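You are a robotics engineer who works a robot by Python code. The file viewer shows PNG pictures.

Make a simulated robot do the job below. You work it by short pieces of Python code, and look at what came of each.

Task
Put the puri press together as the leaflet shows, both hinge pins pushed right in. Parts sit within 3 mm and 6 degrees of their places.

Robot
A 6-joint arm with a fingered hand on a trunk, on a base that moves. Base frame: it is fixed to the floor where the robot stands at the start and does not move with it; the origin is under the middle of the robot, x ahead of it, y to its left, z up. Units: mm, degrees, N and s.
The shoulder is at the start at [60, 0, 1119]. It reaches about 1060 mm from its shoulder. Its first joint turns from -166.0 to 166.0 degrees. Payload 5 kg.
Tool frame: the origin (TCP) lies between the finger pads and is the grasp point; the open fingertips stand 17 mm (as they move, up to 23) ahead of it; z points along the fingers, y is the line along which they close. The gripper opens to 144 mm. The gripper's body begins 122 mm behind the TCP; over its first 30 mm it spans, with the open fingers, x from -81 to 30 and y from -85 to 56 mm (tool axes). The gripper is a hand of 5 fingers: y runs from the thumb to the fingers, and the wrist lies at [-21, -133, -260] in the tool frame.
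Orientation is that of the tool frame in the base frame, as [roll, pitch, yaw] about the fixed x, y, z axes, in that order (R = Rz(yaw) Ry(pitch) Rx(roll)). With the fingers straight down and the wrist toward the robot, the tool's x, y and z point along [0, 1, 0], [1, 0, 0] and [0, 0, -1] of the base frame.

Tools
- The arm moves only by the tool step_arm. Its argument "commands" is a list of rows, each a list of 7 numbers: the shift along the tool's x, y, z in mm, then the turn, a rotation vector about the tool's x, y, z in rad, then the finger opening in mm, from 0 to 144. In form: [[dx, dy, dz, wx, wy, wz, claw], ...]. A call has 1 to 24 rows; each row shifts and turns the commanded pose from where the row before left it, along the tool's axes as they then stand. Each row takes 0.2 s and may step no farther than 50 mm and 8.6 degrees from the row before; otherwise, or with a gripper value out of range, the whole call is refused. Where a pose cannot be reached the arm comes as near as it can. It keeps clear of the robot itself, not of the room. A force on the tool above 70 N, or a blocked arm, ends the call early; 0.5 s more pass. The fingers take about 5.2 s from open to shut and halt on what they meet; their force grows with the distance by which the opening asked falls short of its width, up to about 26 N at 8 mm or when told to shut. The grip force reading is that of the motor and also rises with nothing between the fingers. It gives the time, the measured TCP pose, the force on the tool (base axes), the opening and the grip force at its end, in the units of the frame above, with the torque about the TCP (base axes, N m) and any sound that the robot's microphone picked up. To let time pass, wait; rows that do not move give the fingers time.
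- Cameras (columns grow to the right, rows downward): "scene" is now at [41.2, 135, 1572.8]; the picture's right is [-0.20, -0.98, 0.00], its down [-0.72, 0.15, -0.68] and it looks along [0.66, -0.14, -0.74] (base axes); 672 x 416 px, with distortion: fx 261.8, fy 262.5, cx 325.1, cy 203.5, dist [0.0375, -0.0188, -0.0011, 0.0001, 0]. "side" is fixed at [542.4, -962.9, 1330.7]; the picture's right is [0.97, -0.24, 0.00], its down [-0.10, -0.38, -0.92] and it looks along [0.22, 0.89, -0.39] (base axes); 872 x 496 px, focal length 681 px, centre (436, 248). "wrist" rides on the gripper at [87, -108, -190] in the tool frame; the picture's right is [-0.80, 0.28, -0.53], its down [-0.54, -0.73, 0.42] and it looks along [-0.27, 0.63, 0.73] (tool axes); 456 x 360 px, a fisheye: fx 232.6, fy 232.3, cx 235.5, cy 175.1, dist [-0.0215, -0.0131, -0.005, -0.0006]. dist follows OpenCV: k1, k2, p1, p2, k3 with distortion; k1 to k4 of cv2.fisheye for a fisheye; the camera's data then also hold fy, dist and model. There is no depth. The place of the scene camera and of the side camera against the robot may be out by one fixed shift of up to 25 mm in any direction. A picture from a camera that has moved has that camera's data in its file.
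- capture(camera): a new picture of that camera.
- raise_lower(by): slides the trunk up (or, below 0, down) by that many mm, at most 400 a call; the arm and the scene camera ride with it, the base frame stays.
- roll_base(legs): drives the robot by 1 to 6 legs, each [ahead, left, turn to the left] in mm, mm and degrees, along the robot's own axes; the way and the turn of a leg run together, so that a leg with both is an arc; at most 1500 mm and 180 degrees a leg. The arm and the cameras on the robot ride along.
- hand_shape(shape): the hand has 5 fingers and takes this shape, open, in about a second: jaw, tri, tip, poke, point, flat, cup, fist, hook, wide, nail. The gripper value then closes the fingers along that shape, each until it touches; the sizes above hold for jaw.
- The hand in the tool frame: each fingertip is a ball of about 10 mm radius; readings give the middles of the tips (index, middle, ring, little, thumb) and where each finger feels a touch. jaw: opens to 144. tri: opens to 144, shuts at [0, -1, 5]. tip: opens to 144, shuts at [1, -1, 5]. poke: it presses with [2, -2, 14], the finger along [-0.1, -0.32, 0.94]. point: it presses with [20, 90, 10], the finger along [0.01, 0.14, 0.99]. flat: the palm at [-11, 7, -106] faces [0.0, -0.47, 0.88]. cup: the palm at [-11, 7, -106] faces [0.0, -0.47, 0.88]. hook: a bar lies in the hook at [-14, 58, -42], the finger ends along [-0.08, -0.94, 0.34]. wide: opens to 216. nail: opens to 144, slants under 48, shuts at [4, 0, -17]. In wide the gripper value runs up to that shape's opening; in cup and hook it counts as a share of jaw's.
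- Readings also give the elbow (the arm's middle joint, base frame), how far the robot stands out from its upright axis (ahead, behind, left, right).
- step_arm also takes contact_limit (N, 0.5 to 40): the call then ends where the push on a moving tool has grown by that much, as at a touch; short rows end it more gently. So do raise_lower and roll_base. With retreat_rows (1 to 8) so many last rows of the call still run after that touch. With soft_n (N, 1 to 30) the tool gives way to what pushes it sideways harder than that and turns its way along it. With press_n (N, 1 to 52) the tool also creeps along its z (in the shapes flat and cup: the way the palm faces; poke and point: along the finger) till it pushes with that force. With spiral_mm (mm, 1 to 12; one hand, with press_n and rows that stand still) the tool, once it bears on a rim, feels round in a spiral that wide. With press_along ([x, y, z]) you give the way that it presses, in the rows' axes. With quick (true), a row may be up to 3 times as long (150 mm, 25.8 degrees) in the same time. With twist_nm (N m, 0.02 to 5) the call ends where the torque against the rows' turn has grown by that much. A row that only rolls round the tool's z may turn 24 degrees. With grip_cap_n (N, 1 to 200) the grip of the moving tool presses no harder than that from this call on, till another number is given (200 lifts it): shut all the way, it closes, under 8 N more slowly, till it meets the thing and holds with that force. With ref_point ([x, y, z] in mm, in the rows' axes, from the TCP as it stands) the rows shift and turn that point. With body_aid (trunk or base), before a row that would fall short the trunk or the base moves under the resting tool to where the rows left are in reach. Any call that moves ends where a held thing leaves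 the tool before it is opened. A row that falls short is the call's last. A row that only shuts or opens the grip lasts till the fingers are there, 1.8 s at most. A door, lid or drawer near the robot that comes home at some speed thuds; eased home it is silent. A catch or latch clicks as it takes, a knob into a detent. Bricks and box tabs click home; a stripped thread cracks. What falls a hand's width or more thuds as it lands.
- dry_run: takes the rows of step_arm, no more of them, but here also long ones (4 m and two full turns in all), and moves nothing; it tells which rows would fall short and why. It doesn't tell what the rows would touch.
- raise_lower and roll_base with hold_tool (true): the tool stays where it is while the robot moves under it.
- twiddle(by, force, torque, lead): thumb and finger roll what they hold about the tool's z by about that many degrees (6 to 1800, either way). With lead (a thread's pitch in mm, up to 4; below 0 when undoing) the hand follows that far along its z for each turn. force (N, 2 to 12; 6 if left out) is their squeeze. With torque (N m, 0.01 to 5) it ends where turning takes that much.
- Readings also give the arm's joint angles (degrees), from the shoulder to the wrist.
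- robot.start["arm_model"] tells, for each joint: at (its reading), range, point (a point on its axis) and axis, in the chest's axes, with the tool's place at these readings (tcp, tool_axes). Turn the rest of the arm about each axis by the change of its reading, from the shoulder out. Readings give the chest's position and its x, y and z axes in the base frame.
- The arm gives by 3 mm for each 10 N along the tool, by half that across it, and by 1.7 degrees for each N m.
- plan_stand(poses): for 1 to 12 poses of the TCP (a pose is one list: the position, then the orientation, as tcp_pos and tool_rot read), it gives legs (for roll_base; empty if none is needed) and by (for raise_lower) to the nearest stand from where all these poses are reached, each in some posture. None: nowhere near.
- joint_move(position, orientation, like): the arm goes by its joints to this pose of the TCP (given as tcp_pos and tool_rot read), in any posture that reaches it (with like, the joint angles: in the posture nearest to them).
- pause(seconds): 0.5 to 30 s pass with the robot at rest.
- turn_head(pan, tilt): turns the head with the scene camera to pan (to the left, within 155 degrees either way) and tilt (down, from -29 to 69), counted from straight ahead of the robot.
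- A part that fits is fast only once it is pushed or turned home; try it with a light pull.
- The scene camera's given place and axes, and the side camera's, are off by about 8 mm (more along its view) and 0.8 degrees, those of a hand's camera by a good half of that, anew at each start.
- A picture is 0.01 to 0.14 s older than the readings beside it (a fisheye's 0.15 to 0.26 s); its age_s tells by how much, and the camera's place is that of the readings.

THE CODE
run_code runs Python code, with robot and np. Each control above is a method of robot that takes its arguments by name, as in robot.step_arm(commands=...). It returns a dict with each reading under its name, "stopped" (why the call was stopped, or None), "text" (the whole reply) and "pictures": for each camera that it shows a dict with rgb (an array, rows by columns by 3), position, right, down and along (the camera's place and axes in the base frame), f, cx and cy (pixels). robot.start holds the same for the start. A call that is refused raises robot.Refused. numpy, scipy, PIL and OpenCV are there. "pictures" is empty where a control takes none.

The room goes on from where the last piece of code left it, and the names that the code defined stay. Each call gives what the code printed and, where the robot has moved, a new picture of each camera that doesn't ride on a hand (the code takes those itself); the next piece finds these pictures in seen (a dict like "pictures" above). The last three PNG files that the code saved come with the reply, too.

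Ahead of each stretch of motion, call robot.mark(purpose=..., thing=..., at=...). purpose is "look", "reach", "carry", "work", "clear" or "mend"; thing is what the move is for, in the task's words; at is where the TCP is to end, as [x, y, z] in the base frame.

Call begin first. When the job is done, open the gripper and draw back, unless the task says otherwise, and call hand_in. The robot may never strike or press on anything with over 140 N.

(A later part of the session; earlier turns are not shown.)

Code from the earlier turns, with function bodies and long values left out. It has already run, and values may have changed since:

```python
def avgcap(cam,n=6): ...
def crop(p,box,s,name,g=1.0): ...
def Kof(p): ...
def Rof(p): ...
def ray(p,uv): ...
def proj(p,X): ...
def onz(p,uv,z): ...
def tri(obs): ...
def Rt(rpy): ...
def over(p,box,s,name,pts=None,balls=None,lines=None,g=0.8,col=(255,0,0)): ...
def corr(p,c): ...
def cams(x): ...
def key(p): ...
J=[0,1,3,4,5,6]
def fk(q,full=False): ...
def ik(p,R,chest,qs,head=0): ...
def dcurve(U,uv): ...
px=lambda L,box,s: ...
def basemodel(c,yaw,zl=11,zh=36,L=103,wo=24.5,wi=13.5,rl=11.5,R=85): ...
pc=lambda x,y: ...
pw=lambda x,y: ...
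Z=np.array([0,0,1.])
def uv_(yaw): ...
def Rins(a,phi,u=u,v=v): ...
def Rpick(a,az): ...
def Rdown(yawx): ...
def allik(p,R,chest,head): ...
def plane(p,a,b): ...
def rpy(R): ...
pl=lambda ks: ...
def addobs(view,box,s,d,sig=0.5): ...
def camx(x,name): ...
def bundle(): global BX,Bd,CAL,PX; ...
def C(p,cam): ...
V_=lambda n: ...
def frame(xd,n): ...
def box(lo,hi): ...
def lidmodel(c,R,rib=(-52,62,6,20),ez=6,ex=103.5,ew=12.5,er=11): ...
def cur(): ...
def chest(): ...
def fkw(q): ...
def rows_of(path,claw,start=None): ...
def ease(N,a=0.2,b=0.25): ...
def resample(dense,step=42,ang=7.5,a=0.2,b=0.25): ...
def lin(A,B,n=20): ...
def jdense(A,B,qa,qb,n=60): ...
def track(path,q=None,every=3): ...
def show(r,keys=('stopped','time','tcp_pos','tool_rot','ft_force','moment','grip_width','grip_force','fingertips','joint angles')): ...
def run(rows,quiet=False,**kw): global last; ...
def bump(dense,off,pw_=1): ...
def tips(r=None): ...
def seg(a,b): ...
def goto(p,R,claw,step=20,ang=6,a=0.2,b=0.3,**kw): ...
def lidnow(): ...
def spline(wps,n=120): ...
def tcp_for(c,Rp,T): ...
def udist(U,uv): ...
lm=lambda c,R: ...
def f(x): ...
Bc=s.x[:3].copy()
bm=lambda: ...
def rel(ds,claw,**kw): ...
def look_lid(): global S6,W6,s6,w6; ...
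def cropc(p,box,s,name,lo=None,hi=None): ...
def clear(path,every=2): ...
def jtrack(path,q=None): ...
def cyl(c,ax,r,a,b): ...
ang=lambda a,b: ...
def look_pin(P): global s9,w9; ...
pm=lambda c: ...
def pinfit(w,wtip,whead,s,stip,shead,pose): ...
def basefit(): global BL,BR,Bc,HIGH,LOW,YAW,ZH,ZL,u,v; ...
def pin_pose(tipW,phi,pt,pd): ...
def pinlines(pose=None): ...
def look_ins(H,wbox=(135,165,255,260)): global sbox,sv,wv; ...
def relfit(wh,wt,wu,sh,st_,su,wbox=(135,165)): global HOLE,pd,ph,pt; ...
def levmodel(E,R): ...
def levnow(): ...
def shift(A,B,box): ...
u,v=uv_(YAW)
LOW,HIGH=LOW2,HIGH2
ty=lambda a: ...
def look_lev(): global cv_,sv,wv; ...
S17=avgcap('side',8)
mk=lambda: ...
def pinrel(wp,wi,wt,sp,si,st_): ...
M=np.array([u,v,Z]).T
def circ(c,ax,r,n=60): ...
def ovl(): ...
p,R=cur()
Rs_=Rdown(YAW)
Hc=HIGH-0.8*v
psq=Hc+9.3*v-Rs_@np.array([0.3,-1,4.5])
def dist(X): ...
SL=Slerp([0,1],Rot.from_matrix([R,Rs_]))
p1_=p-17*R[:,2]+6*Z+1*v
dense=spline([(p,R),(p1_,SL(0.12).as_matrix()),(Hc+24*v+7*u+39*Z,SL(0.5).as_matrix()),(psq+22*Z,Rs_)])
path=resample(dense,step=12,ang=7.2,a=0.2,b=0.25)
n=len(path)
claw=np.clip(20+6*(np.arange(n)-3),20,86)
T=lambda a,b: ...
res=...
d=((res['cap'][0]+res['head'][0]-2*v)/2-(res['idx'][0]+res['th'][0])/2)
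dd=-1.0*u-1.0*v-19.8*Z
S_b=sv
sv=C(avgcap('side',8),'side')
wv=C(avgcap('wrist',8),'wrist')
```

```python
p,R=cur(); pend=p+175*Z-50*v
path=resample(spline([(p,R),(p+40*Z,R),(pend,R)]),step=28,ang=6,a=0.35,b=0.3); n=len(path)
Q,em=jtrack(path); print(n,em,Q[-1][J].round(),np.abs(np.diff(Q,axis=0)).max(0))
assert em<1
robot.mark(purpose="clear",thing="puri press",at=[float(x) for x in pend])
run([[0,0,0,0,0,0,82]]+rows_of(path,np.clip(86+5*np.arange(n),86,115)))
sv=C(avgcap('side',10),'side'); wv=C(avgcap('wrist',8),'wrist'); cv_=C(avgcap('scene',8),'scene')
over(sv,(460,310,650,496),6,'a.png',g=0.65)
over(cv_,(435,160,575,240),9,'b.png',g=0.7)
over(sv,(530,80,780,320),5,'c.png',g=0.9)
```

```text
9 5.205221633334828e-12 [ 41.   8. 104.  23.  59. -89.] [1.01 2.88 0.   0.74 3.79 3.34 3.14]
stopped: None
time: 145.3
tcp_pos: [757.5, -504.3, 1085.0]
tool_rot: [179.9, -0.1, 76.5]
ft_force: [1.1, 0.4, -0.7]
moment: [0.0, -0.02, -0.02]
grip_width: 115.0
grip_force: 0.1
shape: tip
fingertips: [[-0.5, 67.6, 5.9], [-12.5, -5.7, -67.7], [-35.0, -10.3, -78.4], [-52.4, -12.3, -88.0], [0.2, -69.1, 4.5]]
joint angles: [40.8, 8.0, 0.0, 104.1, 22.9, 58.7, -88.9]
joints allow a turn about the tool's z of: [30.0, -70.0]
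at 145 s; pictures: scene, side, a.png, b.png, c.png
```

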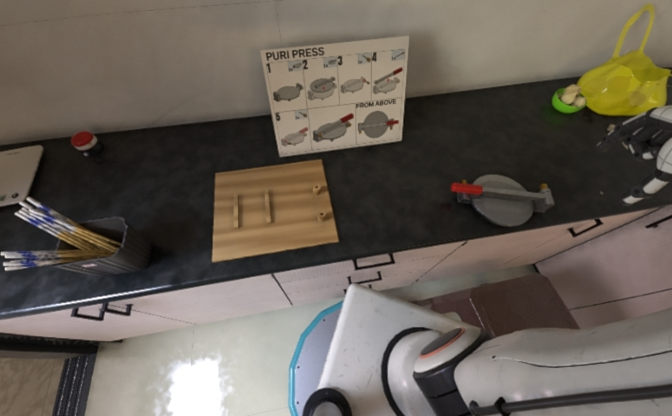

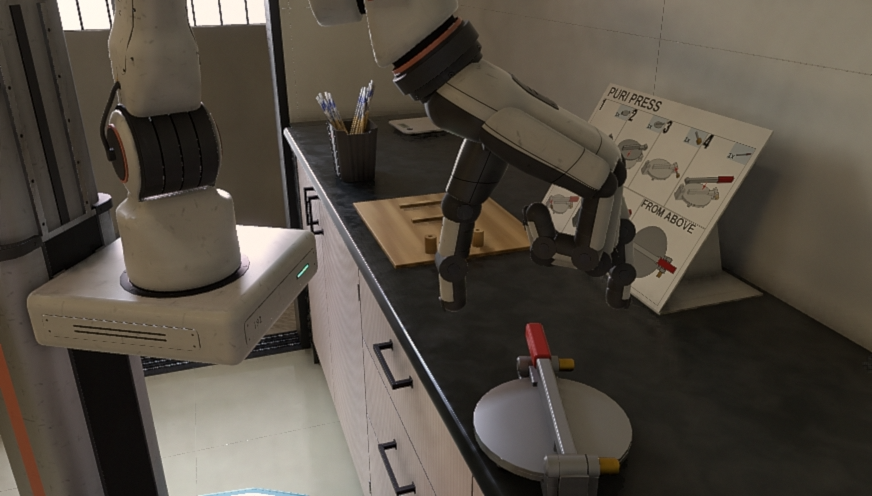

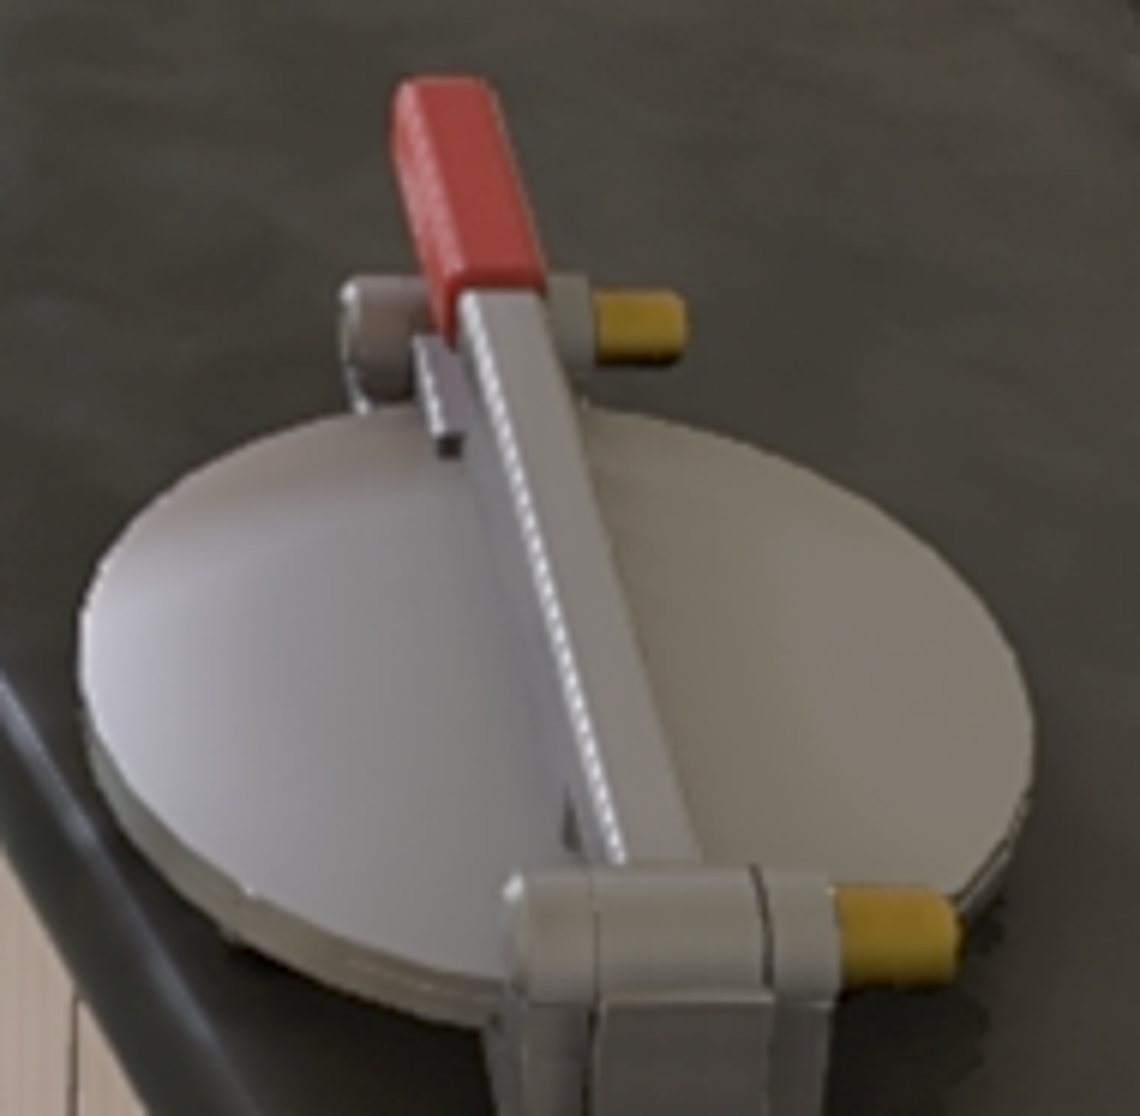

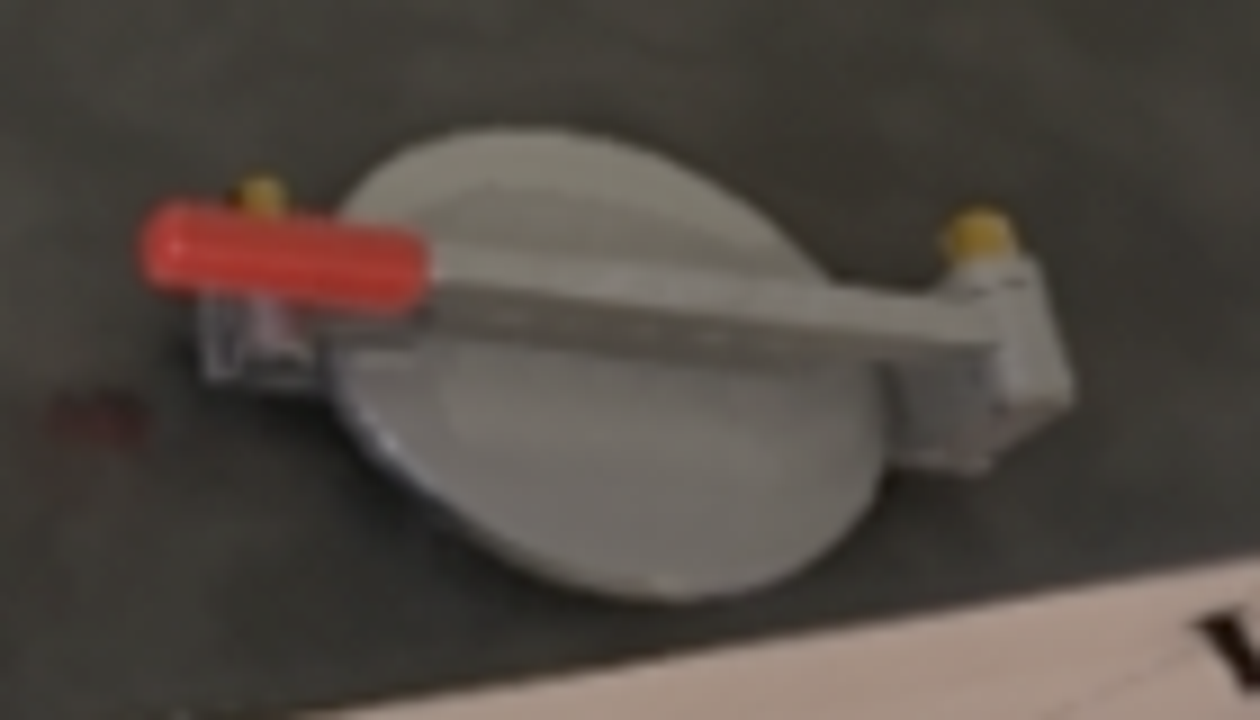

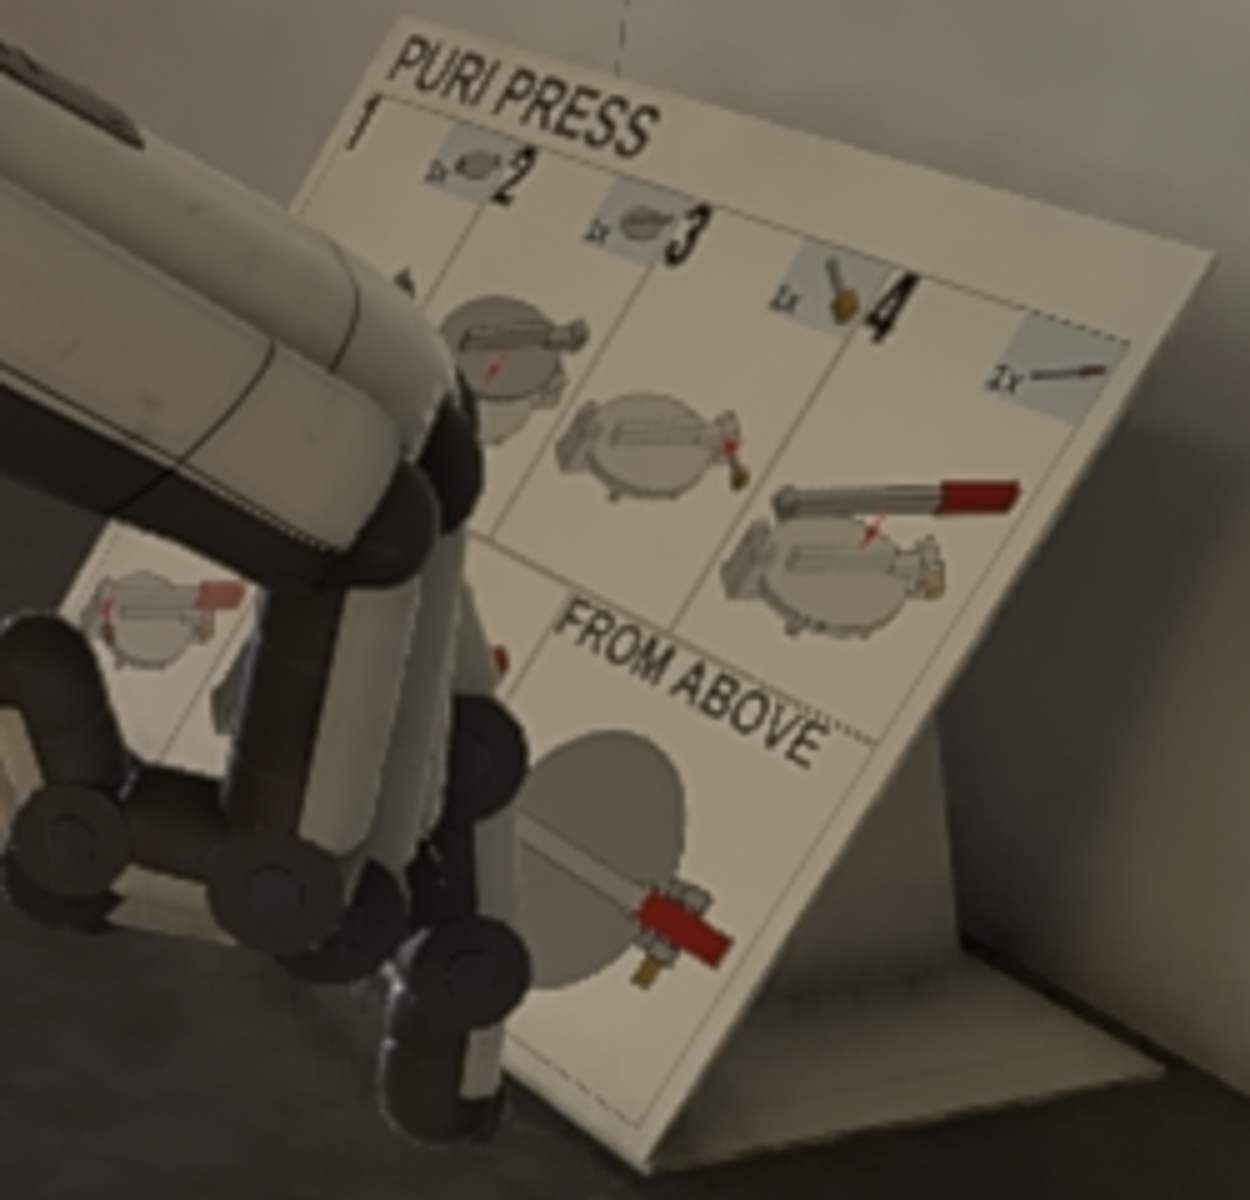

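```python
def yel(pic,y0,y1,x0,x1):
    a=pic['rgb'][y0:y1,x0:x1].astype(float).mean(0); return (a[:,0]-a[:,2]).round().astype(int).tolist(), a.mean(1).round().astype(int).tolist()
print('pin1 before',yel(S17,362,367,554,579)); print('pin1 now   ',yel(sv,362,367,554,579))
print('pin2 out   ',yel(S_b,463,470,595,627)); print('pin2 now   ',yel(sv,463,470,595,627))
print('lid/base shift since lever placed (px)',shift(S17,sv,(505,345,590,395)),shift(S17,sv,(545,478,590,496)))
P=np.array([proj(wv,X) for X in (LOW+50*u,HIGH-20*u,Bc+95*v,Bc-95*v,HIGH+50*v,LOW+50*v)]); b=np.r_[P.min(0)-12,P.max(0)+12].astype(int); b=np.clip(b,0,[456,360,456,360])
over(wv,tuple(int(x) for x in b),7,'a.png',g=0.65)
from PIL import Image
A=robot.start['pictures']['side']['rgb']; B=sv['rgb']
Image.fromarray(np.vstack([np.asarray(A)[60:,260:],np.asarray(B)[60:,260:]]).astype(np.uint8)).resize((918,1308)).save('b.png')
```

```text
pin1 before ([11, 11, 11, 13, 21, 37, 55, 64, 67, 67, 67, 68, 69, 70, 70, 71, 72, 72, 68, 54, 33, 15, 8, 7, 7], [50, 51, 51, 52, 49, 36, 48, 49, 47, 48, 48, 49, 50, 50, 51, 52, 52, 52, 54, 57, 35, 27, 29, 29, 29])
pin1 now    ([12, 12, 12, 14, 21, 37, 55, 64, 67, 67, 68, 69, 69, 71, 72, 72, 72, 72, 68, 55, 33, 16, 9, 7, 7], [51, 52, 53, 54, 51, 36, 49, 49, 48, 49, 49, 50, 50, 51, 52, 52, 52, 52, 55, 56, 36, 27, 29, 29, 29])
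pin2 out    ([12, 12, 12, 12, 12, 16, 22, 39, 54, 61, 63, 63, 64, 64, 65, 64, 65, 65, 65, 65, 64, 64, 65, 66, 66, 64, 54, 34, 11, 6, 4, 5], [59, 59, 60, 62, 55, 21, 12, 24, 47, 46, 44, 44, 44, 45, 45, 45, 46, 46, 46, 46, 45, 45, 46, 45, 45, 48, 52, 23, 6, 7, 9, 11])
pin2 now    ([15, 15, 15, 18, 27, 43, 56, 62, 64, 65, 66, 67, 68, 68, 69, 68, 68, 69, 69, 70, 70, 70, 68, 57, 37, 17, 8, 4, 4, 3, 4, 5], [67, 67, 68, 68, 60, 46, 43, 45, 45, 45, 46, 48, 48, 48, 48, 48, 48, 48, 49, 50, 50, 50, 52, 53, 28, 10, 8, 8, 7, 7, 9, 10])
lid/base shift since lever placed (px) [-0.04  0.12] [ 0.14 -0.09]
at 145 s; pictures: a.png, b.png
```

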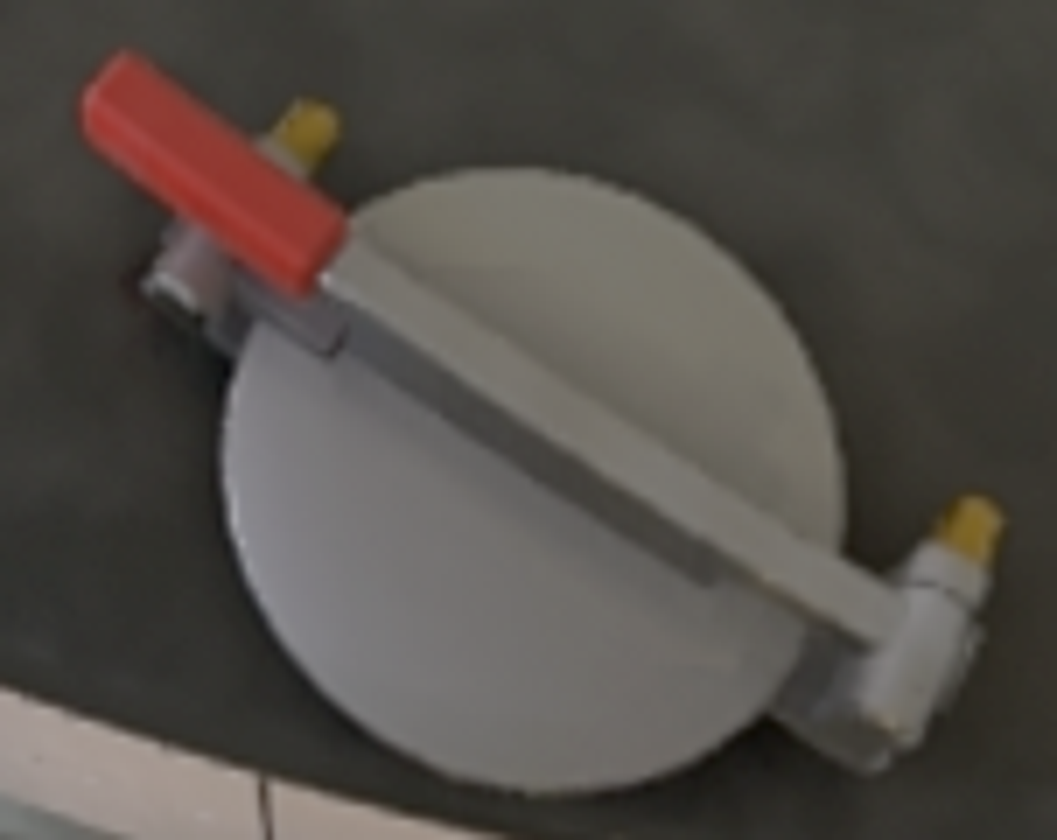

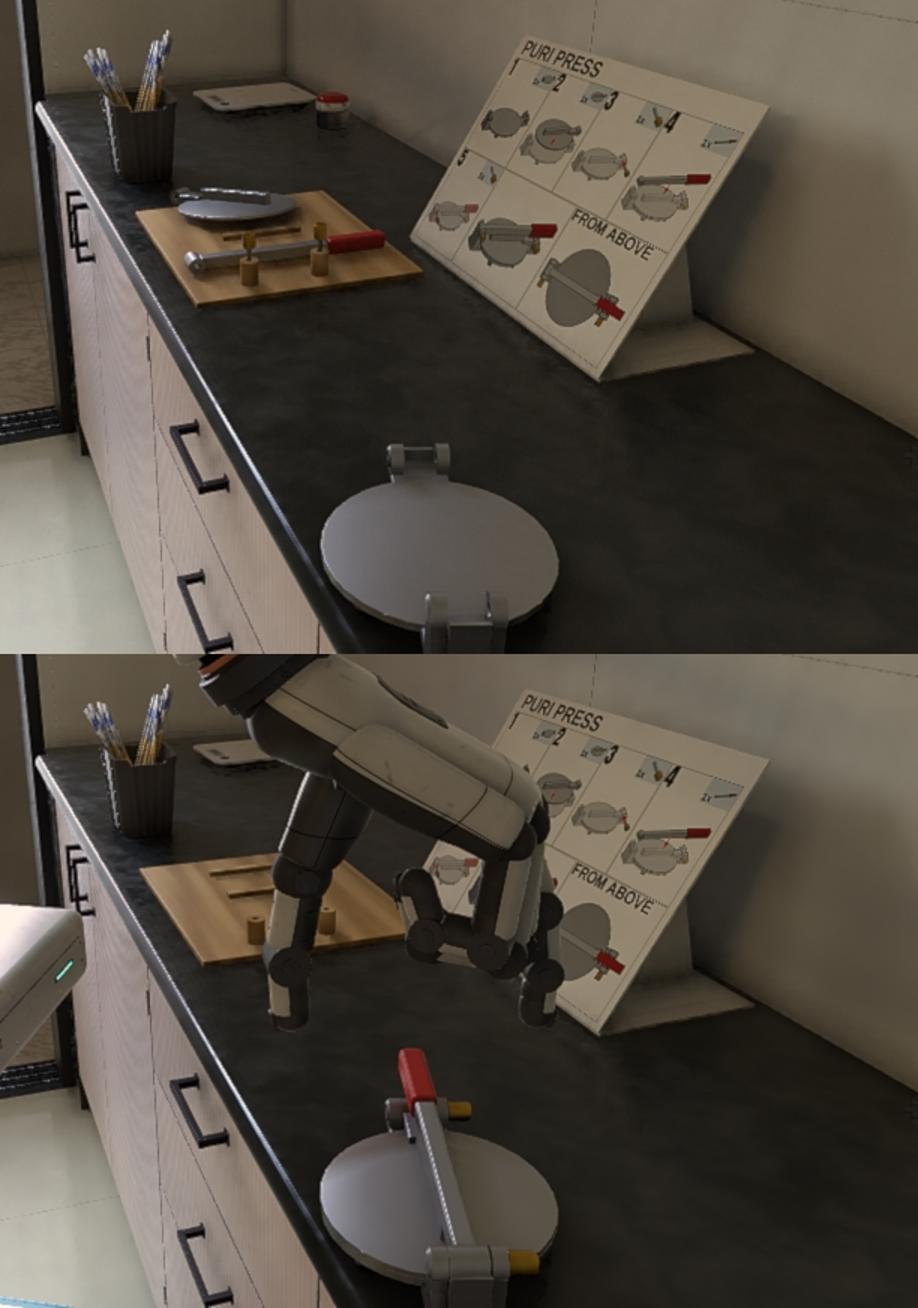

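Request:
hand_in()

```text
Handed in.
```

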